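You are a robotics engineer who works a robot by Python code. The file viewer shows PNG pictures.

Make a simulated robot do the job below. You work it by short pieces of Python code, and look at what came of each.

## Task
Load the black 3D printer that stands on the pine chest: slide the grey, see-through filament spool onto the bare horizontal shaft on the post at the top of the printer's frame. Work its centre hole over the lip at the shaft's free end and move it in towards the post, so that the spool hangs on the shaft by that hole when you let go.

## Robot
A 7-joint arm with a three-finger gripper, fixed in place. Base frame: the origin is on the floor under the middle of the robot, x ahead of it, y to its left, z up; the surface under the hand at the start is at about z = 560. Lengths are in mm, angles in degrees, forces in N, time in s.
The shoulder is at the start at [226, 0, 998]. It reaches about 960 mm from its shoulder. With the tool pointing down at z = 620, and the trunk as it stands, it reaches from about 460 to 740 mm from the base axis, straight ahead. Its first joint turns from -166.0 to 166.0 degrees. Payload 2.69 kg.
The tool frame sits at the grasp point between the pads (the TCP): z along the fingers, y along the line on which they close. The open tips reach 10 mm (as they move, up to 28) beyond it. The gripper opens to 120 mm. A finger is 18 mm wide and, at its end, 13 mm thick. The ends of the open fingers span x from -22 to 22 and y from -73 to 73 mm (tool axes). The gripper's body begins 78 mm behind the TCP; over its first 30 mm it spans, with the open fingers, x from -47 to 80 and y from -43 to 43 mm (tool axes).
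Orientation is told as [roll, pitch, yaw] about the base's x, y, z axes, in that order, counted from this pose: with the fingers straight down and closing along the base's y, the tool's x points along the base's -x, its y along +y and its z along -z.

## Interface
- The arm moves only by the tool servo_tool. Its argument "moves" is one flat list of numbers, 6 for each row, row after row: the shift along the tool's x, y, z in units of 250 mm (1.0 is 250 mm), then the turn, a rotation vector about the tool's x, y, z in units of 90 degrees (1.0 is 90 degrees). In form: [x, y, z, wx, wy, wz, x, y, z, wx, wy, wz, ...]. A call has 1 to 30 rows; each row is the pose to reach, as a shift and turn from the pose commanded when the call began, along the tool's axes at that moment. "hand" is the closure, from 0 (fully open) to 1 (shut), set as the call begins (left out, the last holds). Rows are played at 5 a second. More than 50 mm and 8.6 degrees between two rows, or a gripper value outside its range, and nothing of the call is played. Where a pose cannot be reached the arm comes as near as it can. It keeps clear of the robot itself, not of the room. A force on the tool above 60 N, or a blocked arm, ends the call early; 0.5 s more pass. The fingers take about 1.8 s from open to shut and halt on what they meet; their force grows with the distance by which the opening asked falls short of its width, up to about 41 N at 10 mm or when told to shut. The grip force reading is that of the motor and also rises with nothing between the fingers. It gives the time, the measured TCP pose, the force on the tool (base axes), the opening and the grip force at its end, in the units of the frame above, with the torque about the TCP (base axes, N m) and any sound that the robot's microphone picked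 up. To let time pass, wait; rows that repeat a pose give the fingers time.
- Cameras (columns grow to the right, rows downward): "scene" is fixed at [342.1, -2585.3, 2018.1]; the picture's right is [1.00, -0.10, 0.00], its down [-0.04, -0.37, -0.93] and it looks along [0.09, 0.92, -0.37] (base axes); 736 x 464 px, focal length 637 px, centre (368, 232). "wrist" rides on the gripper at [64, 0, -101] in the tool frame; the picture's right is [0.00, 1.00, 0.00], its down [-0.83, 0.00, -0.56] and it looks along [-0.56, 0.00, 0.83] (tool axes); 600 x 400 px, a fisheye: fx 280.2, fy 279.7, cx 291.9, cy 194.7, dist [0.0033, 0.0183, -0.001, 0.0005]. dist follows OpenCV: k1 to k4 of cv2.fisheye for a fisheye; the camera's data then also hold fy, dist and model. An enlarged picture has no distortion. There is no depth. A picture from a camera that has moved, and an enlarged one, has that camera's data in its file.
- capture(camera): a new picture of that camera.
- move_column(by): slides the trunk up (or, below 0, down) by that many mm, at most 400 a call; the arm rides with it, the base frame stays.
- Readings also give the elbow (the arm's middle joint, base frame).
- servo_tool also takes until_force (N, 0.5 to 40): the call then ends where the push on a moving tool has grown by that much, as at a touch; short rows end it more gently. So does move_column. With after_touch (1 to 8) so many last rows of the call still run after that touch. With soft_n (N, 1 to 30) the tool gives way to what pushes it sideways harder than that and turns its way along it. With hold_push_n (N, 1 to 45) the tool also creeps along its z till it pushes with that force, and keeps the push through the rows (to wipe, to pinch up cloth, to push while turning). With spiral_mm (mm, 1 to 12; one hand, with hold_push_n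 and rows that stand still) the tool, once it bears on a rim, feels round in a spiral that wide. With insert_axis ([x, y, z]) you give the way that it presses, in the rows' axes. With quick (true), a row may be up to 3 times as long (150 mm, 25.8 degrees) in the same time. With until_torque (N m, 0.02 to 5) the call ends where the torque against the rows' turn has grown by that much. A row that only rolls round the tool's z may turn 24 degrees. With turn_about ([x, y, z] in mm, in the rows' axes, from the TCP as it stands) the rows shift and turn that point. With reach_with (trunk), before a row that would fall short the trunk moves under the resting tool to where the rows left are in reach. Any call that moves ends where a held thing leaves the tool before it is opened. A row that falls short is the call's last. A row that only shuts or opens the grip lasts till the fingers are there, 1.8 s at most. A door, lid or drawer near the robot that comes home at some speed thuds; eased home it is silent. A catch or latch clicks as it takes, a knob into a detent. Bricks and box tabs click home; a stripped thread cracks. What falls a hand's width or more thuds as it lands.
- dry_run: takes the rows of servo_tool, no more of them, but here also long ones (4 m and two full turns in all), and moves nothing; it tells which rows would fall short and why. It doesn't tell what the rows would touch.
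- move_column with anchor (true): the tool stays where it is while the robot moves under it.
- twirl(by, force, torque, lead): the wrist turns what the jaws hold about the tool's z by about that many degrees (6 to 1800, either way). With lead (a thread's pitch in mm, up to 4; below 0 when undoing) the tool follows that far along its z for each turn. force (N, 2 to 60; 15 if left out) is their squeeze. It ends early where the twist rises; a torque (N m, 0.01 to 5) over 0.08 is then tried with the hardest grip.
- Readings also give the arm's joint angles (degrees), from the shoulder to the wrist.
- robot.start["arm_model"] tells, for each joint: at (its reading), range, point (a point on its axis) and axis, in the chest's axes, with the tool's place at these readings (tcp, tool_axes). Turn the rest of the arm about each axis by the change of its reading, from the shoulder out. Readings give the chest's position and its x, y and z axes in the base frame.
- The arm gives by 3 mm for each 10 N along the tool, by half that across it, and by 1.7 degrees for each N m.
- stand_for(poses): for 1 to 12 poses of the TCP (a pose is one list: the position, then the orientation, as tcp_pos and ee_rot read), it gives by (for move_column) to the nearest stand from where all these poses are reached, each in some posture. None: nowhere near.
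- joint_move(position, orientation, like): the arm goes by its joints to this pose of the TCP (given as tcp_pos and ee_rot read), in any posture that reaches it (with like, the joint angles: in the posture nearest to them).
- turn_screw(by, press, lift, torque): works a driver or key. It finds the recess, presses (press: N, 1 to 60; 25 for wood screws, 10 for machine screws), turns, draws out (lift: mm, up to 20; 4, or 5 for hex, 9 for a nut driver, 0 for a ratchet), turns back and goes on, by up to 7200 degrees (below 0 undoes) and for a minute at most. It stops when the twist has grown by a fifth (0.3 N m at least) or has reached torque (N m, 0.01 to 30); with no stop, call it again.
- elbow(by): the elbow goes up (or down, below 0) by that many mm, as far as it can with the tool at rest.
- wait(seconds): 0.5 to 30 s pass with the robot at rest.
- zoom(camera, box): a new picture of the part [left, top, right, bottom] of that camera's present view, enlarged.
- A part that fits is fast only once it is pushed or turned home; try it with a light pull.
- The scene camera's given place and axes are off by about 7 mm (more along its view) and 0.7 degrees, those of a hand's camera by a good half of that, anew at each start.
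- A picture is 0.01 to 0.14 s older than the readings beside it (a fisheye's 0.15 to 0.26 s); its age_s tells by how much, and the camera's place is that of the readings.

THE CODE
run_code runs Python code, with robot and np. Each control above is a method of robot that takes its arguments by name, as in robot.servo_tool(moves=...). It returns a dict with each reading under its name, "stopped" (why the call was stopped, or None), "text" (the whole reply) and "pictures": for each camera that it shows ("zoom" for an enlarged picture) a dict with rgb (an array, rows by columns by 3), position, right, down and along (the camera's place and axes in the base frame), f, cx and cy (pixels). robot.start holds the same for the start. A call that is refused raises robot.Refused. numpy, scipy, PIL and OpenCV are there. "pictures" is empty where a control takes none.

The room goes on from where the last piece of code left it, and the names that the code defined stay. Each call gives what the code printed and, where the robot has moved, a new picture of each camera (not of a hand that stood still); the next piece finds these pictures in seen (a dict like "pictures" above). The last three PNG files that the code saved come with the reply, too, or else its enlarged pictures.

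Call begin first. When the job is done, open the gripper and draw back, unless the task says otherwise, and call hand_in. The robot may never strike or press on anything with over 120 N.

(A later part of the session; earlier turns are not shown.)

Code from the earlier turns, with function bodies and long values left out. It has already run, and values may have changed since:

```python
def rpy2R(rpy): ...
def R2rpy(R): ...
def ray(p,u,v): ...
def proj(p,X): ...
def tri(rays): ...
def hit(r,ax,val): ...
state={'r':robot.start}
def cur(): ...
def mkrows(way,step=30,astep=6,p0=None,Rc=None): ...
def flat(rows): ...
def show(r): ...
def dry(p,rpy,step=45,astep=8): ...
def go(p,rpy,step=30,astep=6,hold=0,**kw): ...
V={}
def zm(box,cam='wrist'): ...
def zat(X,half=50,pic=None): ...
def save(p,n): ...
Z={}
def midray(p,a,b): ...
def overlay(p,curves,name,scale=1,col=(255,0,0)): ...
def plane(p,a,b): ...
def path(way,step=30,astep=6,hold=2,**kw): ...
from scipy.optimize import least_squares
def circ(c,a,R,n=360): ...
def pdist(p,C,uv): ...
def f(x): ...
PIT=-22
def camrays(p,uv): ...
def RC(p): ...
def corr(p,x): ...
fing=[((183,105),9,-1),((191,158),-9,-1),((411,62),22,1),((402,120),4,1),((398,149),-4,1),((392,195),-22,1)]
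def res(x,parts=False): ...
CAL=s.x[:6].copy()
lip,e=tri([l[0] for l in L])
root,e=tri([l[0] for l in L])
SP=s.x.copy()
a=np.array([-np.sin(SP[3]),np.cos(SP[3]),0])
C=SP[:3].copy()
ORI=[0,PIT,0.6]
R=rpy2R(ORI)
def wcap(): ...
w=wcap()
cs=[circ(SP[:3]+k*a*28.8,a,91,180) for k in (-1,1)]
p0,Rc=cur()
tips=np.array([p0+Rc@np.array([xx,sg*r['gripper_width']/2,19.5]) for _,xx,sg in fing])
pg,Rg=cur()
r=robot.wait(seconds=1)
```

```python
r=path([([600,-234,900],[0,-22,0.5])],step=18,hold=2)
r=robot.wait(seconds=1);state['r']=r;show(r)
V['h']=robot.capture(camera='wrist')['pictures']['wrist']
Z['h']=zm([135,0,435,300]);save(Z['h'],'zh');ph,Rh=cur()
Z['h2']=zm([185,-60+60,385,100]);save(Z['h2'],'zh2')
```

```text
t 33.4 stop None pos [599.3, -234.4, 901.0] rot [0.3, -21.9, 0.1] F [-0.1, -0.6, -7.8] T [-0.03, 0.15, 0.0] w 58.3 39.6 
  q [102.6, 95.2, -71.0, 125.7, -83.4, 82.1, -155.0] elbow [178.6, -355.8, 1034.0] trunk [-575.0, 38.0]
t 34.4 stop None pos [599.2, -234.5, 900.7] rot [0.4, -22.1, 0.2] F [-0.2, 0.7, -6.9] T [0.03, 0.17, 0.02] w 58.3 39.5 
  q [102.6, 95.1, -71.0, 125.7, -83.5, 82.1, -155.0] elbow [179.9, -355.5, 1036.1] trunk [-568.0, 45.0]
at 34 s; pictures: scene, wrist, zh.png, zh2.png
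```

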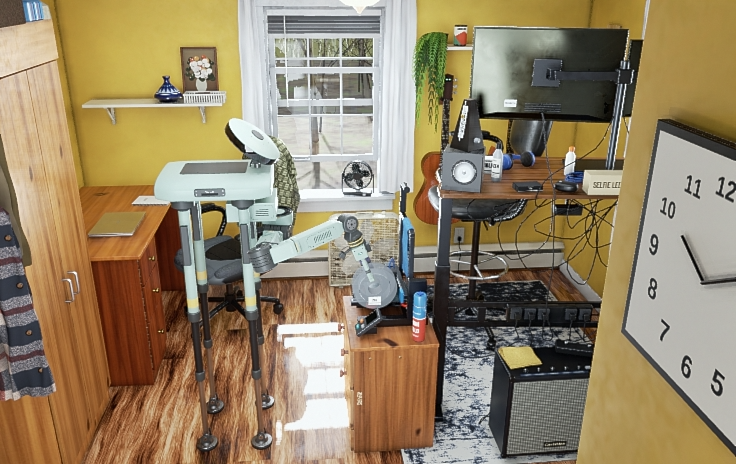

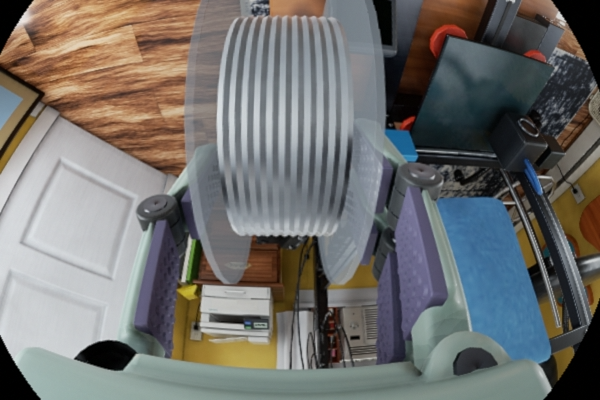

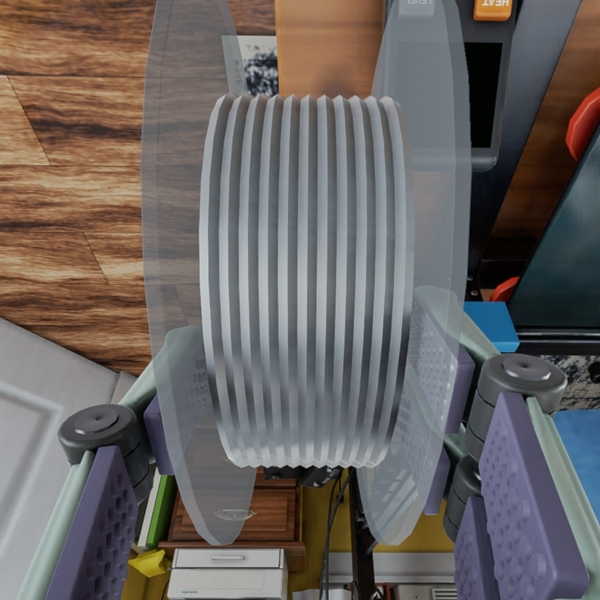

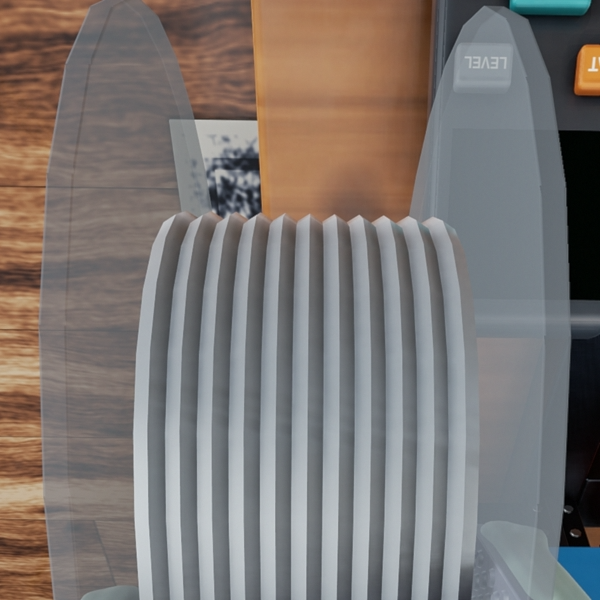

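```python
H=corr(Z['h'],CAL);H2=corr(Z['h2'],CAL)
ob=[(H,-1,[(156,0),(146,70),(141,160),(145,270),(153,370),(170,460),(195,525),(212,544)]),(H,-.9,[(228,0),(245,80),(255,480),(245,525)]),
(H,1,[(455,0),(467,70),(471,160),(467,270),(457,370),(437,470),(413,527),(396,544)]),(H,.9,[(390,0),(376,80),(366,490),(373,530)]),
(H2,-1,[(90,12),(66,65),(48,175),(40,320),(47,510)]),(H2,-.9,[(160,22),(185,90),(205,190)]),(H2,1,[(500,7),(528,22),(550,75),(566,185),(571,320),(563,510)]),(H2,.9,[(462,30),(438,100),(415,195)])]
def f2(x):
    c=ph+Rh@x[:3];a=Rh@np.array([x[3],1,x[4]]);a/=np.linalg.norm(a)
    return np.r_[np.concatenate([pdist(p,circ(c+s*a*x[5]/2,a,x[6]),uv) for p,s,uv in ob]),(x[6]-91.3)*5,(x[5]-58.3)*3]
s=least_squares(f2,[0,0,60,0,0,58,91.3],x_scale=[1,1,1,.01,.01,1,1]);print(s.x,np.degrees(s.x[3:5]),s.fun)
IH=s.x.copy()
print('before grasp',Rg.T@(SP[:3]-pg))
for pit in (-30,-35,-40):
    R=rpy2R([0,pit,0]);d=R@IH[:3]
    way=[(np.array([630,-150,1060])-d,R),(np.array([660,20,1148])-d,R),(np.array([800,35,1148])-d,R),(np.array([800,140,1148])-d,R),(np.array([800,140,1130])-d,R),(np.array([800,140,1130])-d-60*R[:,2],R),(np.array([700,100,1130])-d-60*R[:,2],R)]
    rows=mkrows(way,45,8)
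    print(pit,len(rows),robot.dry_run(moves=flat(rows))['text'])
```

```text
[ 2.875  1.422 61.982 -0.005  0.015 58.122 91.341] [-0.259  0.853] [ 1.581  0.584  0.321  1.045  1.397  1.839  0.805  1.528  1.721  1.09
  1.166  0.844  0.699  0.49   0.466  0.567  0.097  0.065  2.043  0.404
  4.152  1.781  4.066  0.169  0.97   0.157  0.812  0.434  1.197  1.175
  0.722  3.656  1.344  0.602  1.034  0.571  0.076  0.637  0.204  2.667
  1.021  0.204 -0.535]
before grasp [ 1.851  0.459 61.401]
-30 24 every row is in reach
-35 24 every row is in reach
-40 23 every row is in reach
at 34 s; pictures: scene, wrist
```

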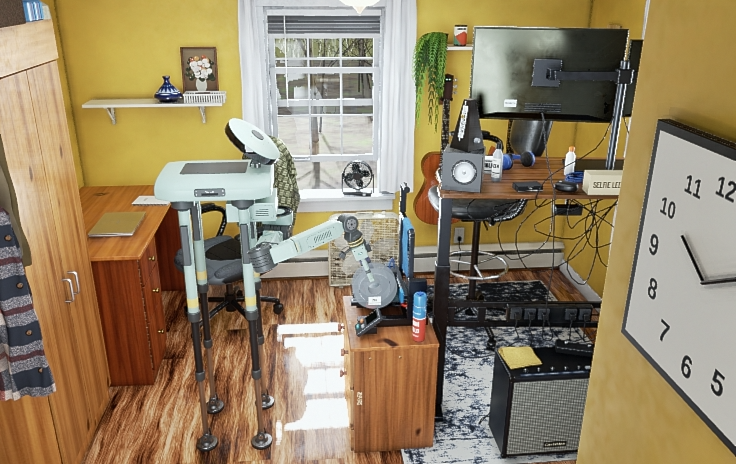

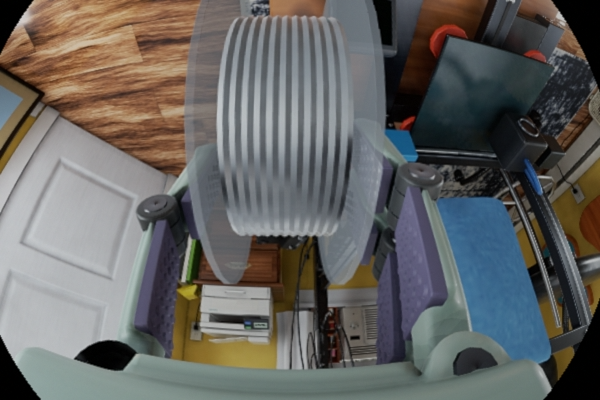

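```python
CH=np.array([2.6,1.3,61.9])
ORI=[0,-33,0]
def tcp_for(c,ori=None):
    return np.array(c,float)-rpy2R(ori or ORI)@CH
def centre():
    p,R=cur();return p+R@CH
r=path([(tcp_for([630,-150,1060]),ORI),(tcp_for([665,20,1148]),ORI)],step=22,astep=3,hold=2)
r=robot.wait(seconds=1);state['r']=r;show(r);print(centre())
```

```text
t 39.0 stop None pos [632.3, 19.4, 1197.3] rot [0.0, -32.7, 0.3] F [0.1, 0.0, -6.4] T [-0.03, 0.26, 0.03] w 58.3 39.4 
  q [64.7, 121.4, -41.6, 105.6, -71.3, 103.0, -122.8] elbow [373.0, -258.2, 1199.9] trunk [-568.0, 45.0]
t 40.0 stop None pos [631.9, 19.8, 1197.7] rot [0.0, -32.7, 0.3] F [-0.2, 0.5, -7.2] T [0.04, 0.25, -0.01] w 58.3 39.5 
  q [64.7, 121.5, -41.6, 105.6, -71.3, 103.0, -122.8] elbow [373.0, -258.2, 1199.9] trunk [-568.0, 45.0]
[ 663.146   21.264 1144.206]
at 40 s; pictures: scene, wrist
```

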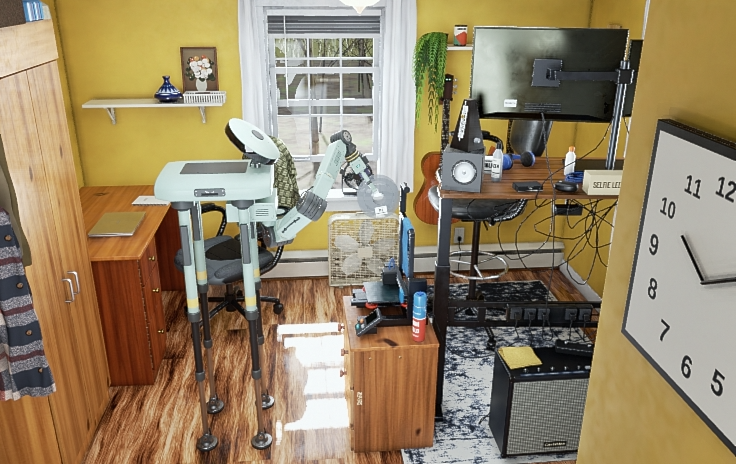

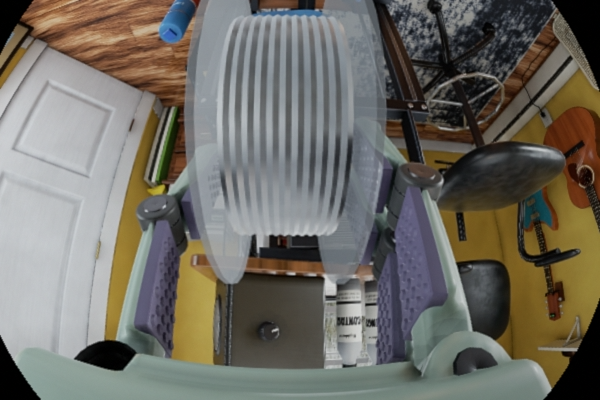

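```python
r=robot.move_column(by=35,anchor=True);state['r']=r;show(r)
r=go(tcp_for([745,30,1148.3]),ORI,step=16,hold=2);print(centre())
r=go(tcp_for([799.8,33,1148.3]),ORI,step=10,hold=2,until_force=5);print(centre())
r=robot.wait(seconds=1);state['r']=r;show(r);print(centre())
w=wcap()
shaft=[circ(lip,np.array([0,1.,0]),16,60),circ(root,np.array([0,1.,0]),12,60)]
p0,Rc=cur()
sp=[circ(centre()+k*Rc[:,1]*29,Rc[:,1],91.3,120) for k in (-1,1)]
overlay(w,shaft+sp,'o1',2)
save(zm([370,160,440,230],'scene'),'s1')
```

```text
t 41.2 stop None pos [632.0, 20.8, 1198.2] rot [0.0, -32.7, 0.3] F [-0.5, 0.5, -7.3] T [0.0, 0.27, -0.01] w 58.3 40.1 
  q [65.5, 118.3, -43.1, 111.6, -72.8, 100.8, -120.1] elbow [373.0, -266.3, 1220.4] trunk [-603.0, 10.0]
t 43.0 stop None pos [712.9, 28.8, 1201.9] rot [-0.4, -33.1, 0.3] F [0.2, -0.3, -7.2] T [-0.01, 0.21, 0.03] w 58.3 39.9 
  q [55.3, 117.9, -51.7, 99.8, -81.5, 100.0, -126.1] elbow [426.1, -239.1, 1211.5] trunk [-603.0, 10.0]
[ 744.525   29.833 1148.619]
t 46.3 stop None pos [767.6, 29.2, 1201.7] rot [-0.1, -33.1, -0.2] F [-0.3, 0.0, -6.6] T [0.04, 0.24, -0.01] w 58.3 39.2 
  q [49.6, 118.6, -57.8, 90.4, -84.9, 97.5, -131.0] elbow [449.4, -214.3, 1214.6] trunk [-603.0, 10.0]
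[ 799.231   30.282 1148.424]
t 47.3 stop None pos [767.6, 29.4, 1202.2] rot [-0.1, -33.1, -0.1] F [0.4, 0.5, -7.1] T [0.0, 0.26, 0.01] w 58.3 39.8 
  q [49.6, 118.6, -57.8, 90.3, -84.9, 97.5, -131.0] elbow [445.4, -217.2, 1217.2] trunk [-603.0, 10.0]
[ 799.229   30.537 1148.924]
at 47 s; pictures: scene, wrist, o1.png, s1.png
```

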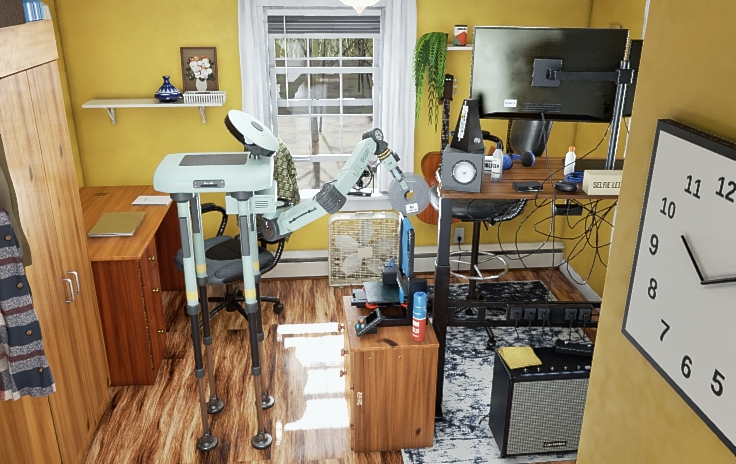

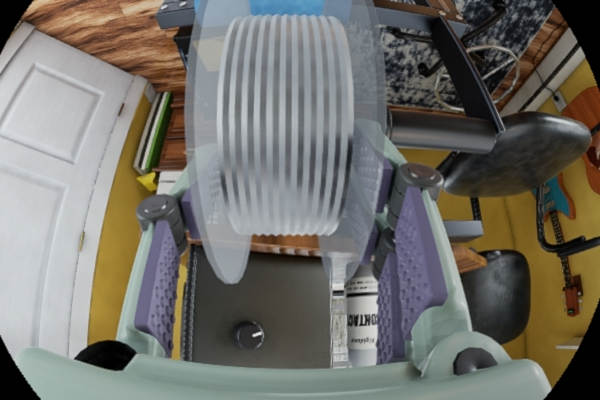

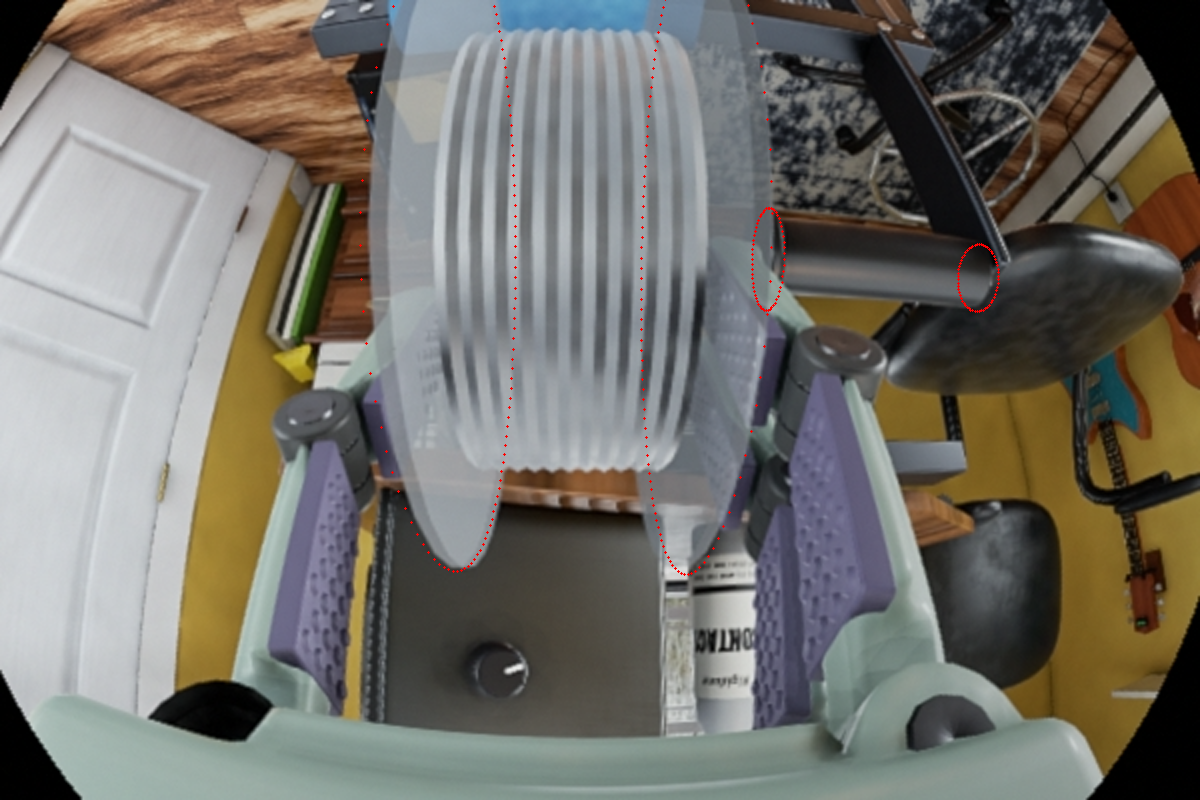

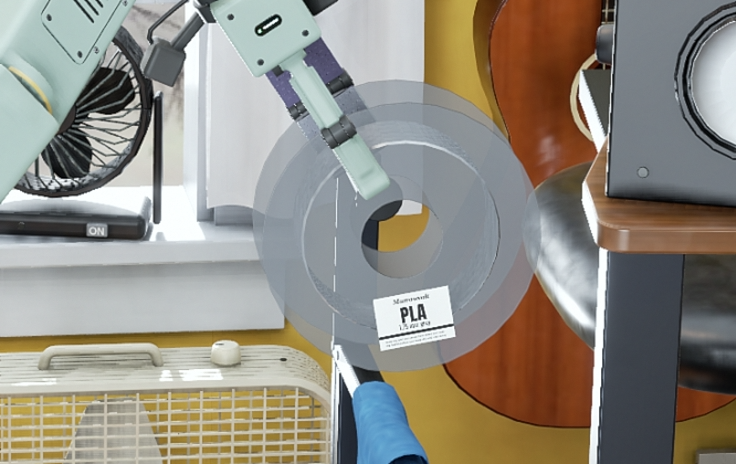

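```python
r=go(tcp_for([799.8,85,1148.3]),ORI,step=5,hold=1,until_force=4);print(centre())
r=robot.wait(seconds=0.6);state['r']=r;show(r);print(centre())
save(zm([370,160,440,230],'scene'),'s1')
```

```text
t 49.9 stop None pos [768.6, 85.0, 1202.6] rot [0.4, -33.2, -0.5] F [0.2, -0.3, -7.8] T [0.03, 0.22, 0.0] w 58.3 40.0 
  q [41.1, 118.4, -58.3, 88.8, -88.2, 100.5, -125.9] elbow [478.3, -180.5, 1212.6] trunk [-603.0, 10.0]
[ 800.327   86.455 1149.389]
t 50.5 stop None pos [768.5, 84.6, 1202.5] rot [0.4, -33.2, -0.4] F [-0.3, 0.1, -7.9] T [0.0, 0.23, -0.03] w 58.3 39.6 
  q [41.2, 118.3, -58.2, 88.8, -88.2, 100.5, -125.9] elbow [478.3, -180.5, 1212.6] trunk [-603.0, 10.0]
[ 800.224   86.111 1149.289]
at 51 s; pictures: scene, wrist, s1.png
```

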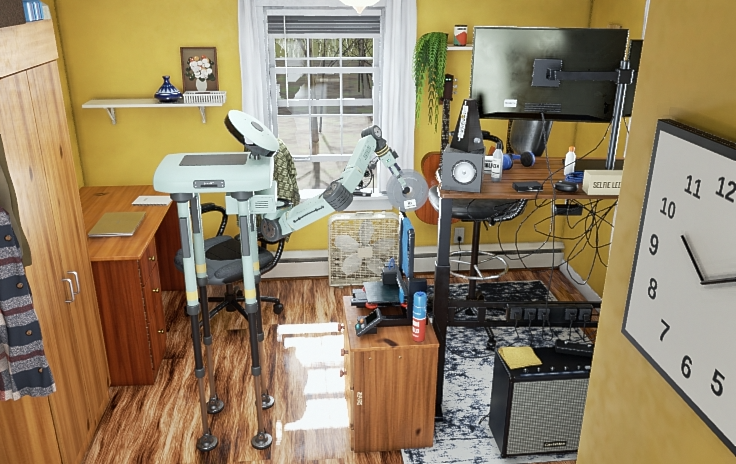

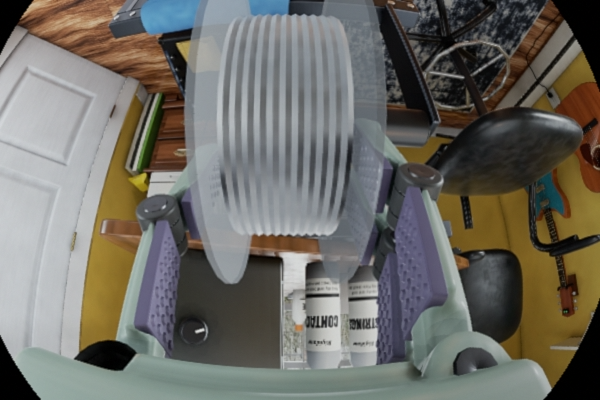

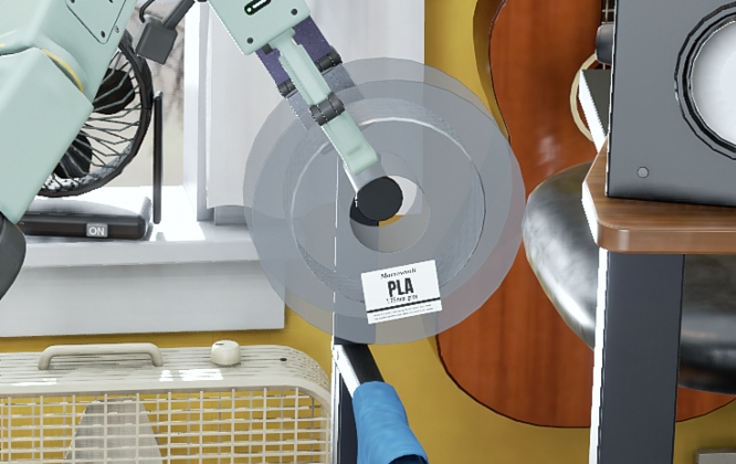

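```python
r=go(tcp_for([799.8,136,1148.3]),ORI,step=5,hold=1,until_force=4);print(centre())
r=robot.wait(seconds=0.6);state['r']=r;show(r);print(centre())
save(zm([370,155,440,225],'scene'),'s1')
w=wcap();overlay(w,shaft,'o1',2)
```

```text
t 53.1 stop None pos [769.8, 135.4, 1199.7] rot [0.2, -33.0, -0.1] F [-0.6, 0.7, -7.5] T [-0.02, 0.24, -0.03] w 58.3 39.2 
  q [34.3, 120.7, -61.8, 86.1, -88.2, 100.2, -122.5] elbow [489.6, -146.8, 1226.2] trunk [-603.0, 10.0]
[ 801.333  136.861 1146.374]
t 53.7 stop None pos [769.8, 135.1, 1199.7] rot [0.3, -33.0, -0.1] F [0.6, 0.5, -8.1] T [0.02, 0.22, -0.01] w 58.3 39.1 
  q [34.4, 120.6, -61.8, 86.1, -88.2, 100.2, -122.5] elbow [489.6, -146.8, 1226.2] trunk [-603.0, 10.0]
[ 801.331  136.669 1146.377]
at 54 s; pictures: scene, wrist, s1.png, o1.png
```

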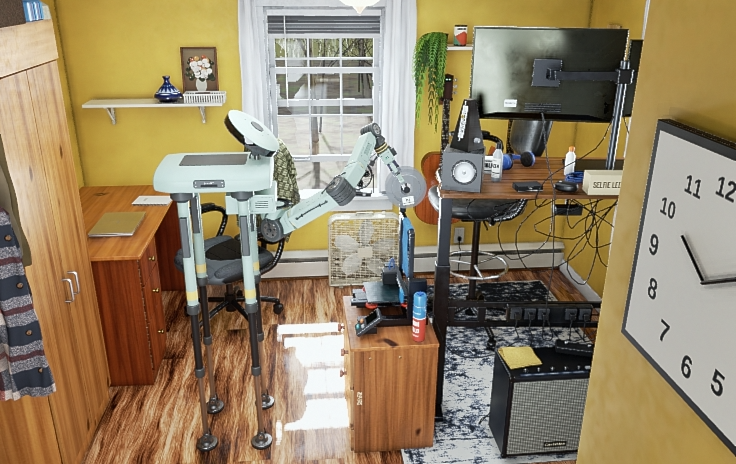

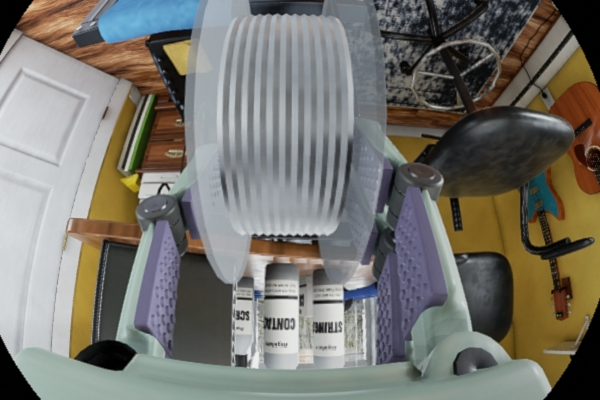

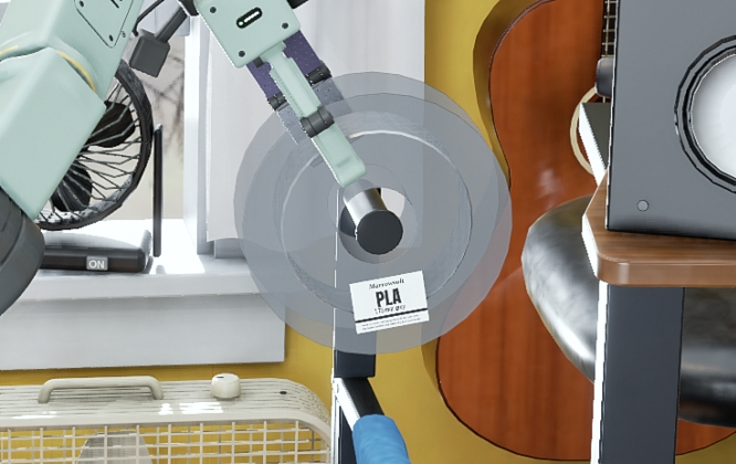

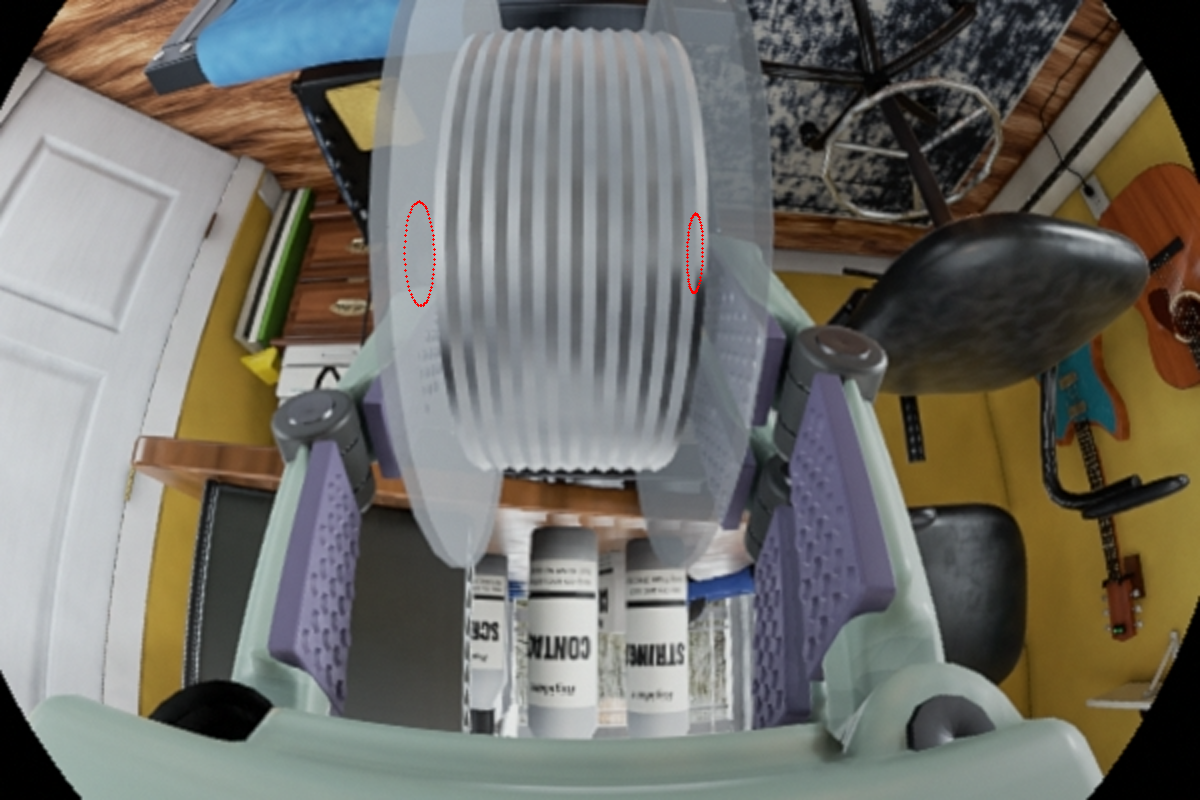

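```python
r=go(tcp_for([799.8,137,1129]),ORI,step=1.5,until_force=5);print(centre())
r=robot.wait(seconds=1);state['r']=r;show(r);print(centre())
save(zm([370,155,440,225],'scene'),'s1')
```

```text
t 56.7 stop stopped in row 12: the force on the tool changed by as much as was asked; the commanded pose now lies on the row's line, as far along as the tool got pos [767.2, 136.1, 1187.3] rot [0.1, -33.3, -0.4] F [0.9, -0.3, -4.7] T [0.05, 0.11, -0.08] w 58.3 39.0 
  q [35.4, 119.7, -62.1, 89.1, -88.7, 99.4, -120.7] elbow [491.3, -152.2, 1220.8] trunk [-603.0, 11.0]
[ 799.019  137.286 1134.138]
t 57.7 stop None pos [767.3, 136.3, 1187.6] rot [-0.2, -33.1, -0.1] F [1.0, 0.3, -4.6] T [0.09, 0.09, -0.05] w 58.3 40.1 
  q [35.2, 119.9, -62.3, 88.7, -88.6, 99.7, -120.9] elbow [491.4, -152.3, 1216.7] trunk [-603.0, 11.0]
[ 798.93   137.329 1134.322]
at 58 s; pictures: scene, wrist, s1.png
```

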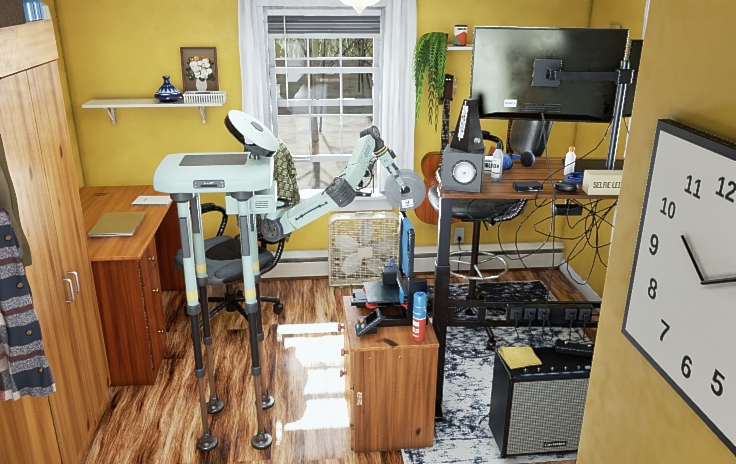

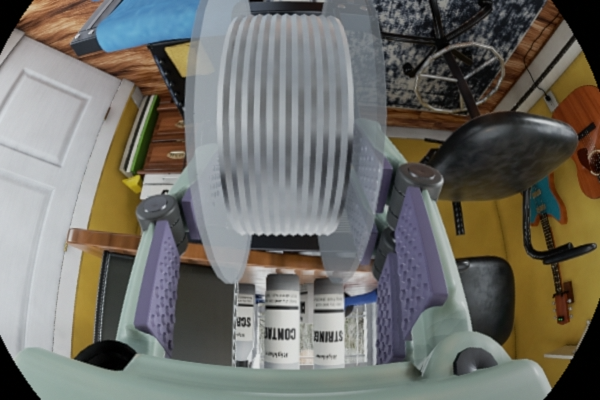

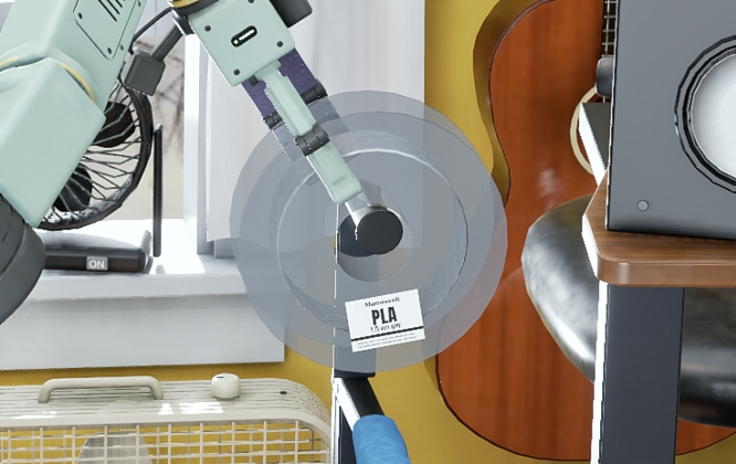

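```python
p0,Rc=cur();d=Rc.T@np.array([0.5,0,-1.0])/250
r=robot.servo_tool(moves=[*map(float,d),0,0,0]*3);state['r']=r;show(r)
r=robot.servo_tool(moves=[0]*12,hand=0.45);state['r']=r;show(r)
r=robot.servo_tool(moves=[0]*12,hand=0.15);state['r']=r;show(r)
r=robot.wait(seconds=1.5);state['r']=r;show(r)
save(zm([370,155,440,225],'scene'),'s1')
p0,Rc=cur()
rows=mkrows([(p0-70*Rc[:,2],Rc),(p0-70*Rc[:,2]+[-90,-20,-20],rpy2R([0,-42,0]))],15,3)
print(len(rows),robot.dry_run(moves=flat(rows))['text'])
```

```text
t 58.4 stop None pos [767.1, 135.9, 1187.5] rot [-0.1, -33.2, 0.0] F [2.5, 1.3, -2.6] T [0.16, 0.04, -0.01] w 58.3 39.4 
  q [35.4, 119.8, -62.2, 89.0, -88.7, 99.5, -120.8] elbow [493.3, -149.5, 1220.5] trunk [-603.0, 11.0]
t 60.6 stop None pos [766.8, 136.0, 1188.2] rot [-0.5, -32.9, 0.5] F [0.0, -0.3, -0.3] T [-0.03, 0.02, 0.01] w 65.9 0.1 
  q [35.3, 119.8, -62.3, 88.9, -88.6, 99.6, -121.3] elbow [492.9, -151.8, 1219.0] trunk [-602.0, 11.0]
t 61.6 stop None pos [766.8, 136.1, 1188.2] rot [-0.5, -32.9, 0.6] F [-0.5, -0.2, -0.7] T [-0.01, -0.01, 0.0] w 101.8 0.0 
  q [35.3, 119.8, -62.4, 88.9, -88.6, 99.6, -121.4] elbow [492.9, -151.8, 1219.0] trunk [-602.0, 11.0]
t 63.1 stop None pos [766.8, 136.1, 1188.2] rot [-0.5, -32.9, 0.6] F [0.5, 0.5, -0.6] T [-0.03, 0.03, 0.0] w 101.4 0.0 
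  q [35.3, 119.8, -62.3, 88.9, -88.6, 99.6, -121.4] elbow [492.9, -151.8, 1219.0] trunk [-602.0, 11.0]
12 every row is in reach
at 63 s; pictures: scene, wrist, s1.png
```

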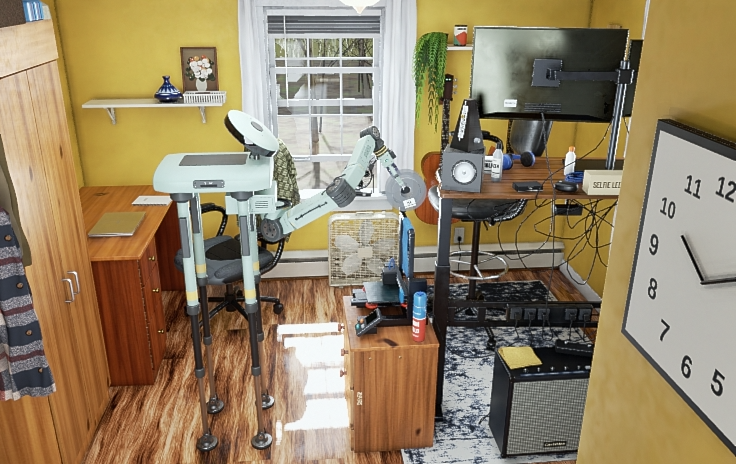

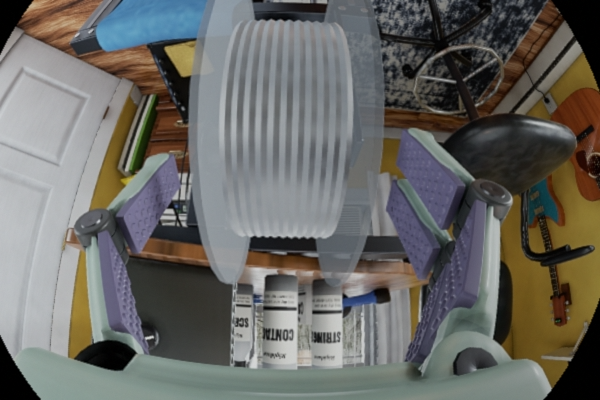

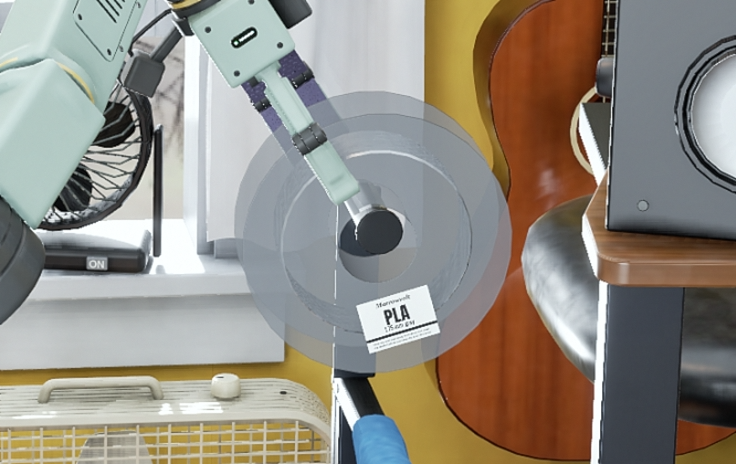

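```python
r=robot.servo_tool(moves=flat(mkrows([(p0-70*Rc[:,2],Rc)],7,3)),until_force=4);state['r']=r;show(r)
if r['stopped'] is None:
    r=path([([620,95,1200],[0,-42,0])],step=15,astep=3,hand=0.0)
    r=robot.wait(seconds=5);state['r']=r;show(r)
w=wcap()
zz=corr(zat([800,130,1135],125,w),CAL)
overlay(zz,shaft+[circ(np.array([800,137+k*29,1134.]),np.array([0,1.,0]),91.3,90) for k in (-1,1)],'o1')
save(zm([370,155,440,225],'scene'),'s1')
save(zm([330,200,470,355],'scene'),'s2')
```

```text
t 66.4 stop None pos [731.3, 135.4, 1245.0] rot [-0.5, -32.9, 0.6] F [0.9, 0.1, 0.2] T [0.01, 0.01, 0.02] w 102.2 0.0 
  q [33.6, 122.6, -55.3, 85.3, -87.5, 107.6, -122.0] elbow [482.1, -138.8, 1233.9] trunk [-602.0, 11.0]
t 68.8 stop None pos [618.7, 95.4, 1197.0] rot [0.1, -42.0, -0.2] F [0.1, -0.8, 0.5] T [0.0, 0.03, -0.01] w 119.6 0.0 
  q [49.8, 115.4, -40.7, 118.4, -84.9, 108.3, -105.0] elbow [446.8, -225.2, 1204.0] trunk [-602.0, 11.0]
t 73.8 stop None pos [618.8, 95.4, 1197.1] rot [0.0, -42.0, -0.3] F [0.9, 0.4, -0.9] T [-0.01, 0.02, 0.04] w 119.6 0.0 
  q [49.8, 115.4, -40.7, 118.3, -84.8, 108.3, -105.1] elbow [445.1, -223.8, 1205.4] trunk [-602.0, 11.0]
at 74 s; pictures: scene, wrist, o1.png, s1.png, s2.png
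```

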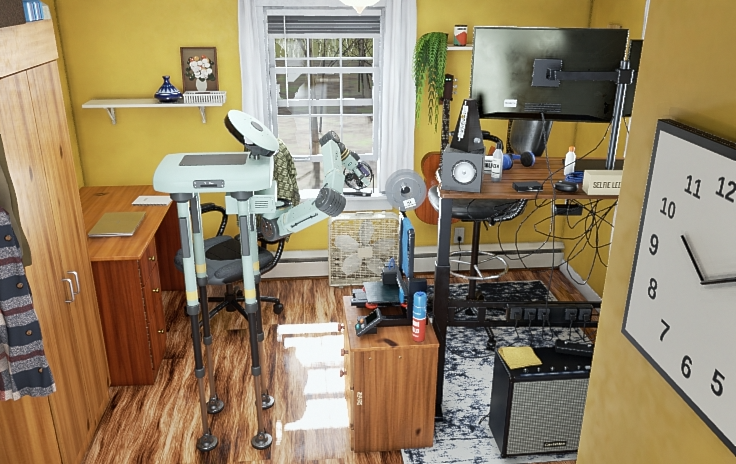

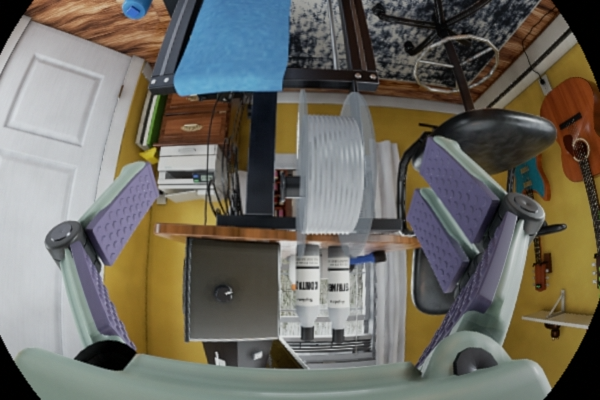

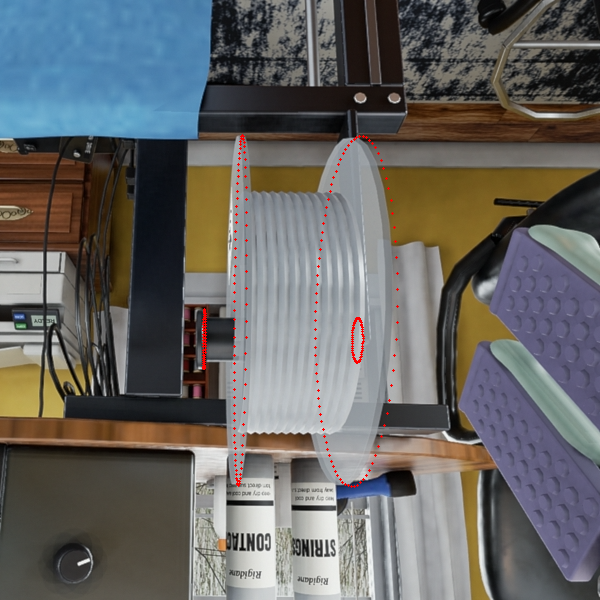

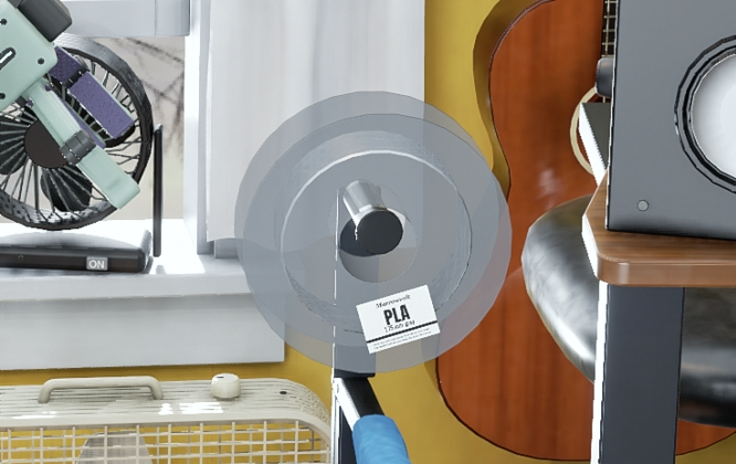

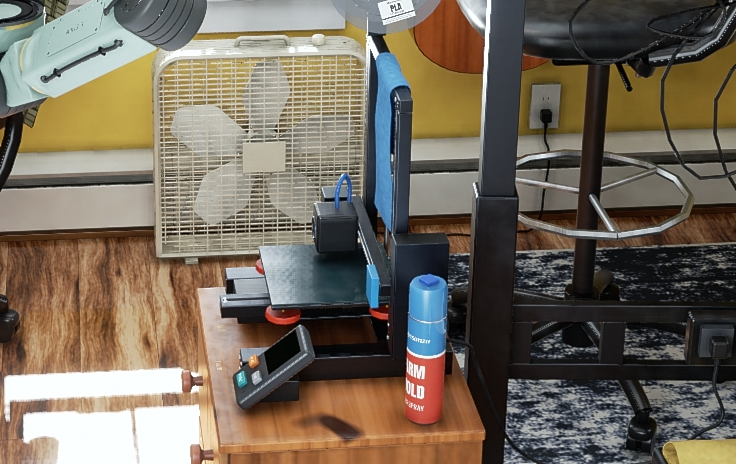

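Request:
hand_in()

```text
Handed in.
```

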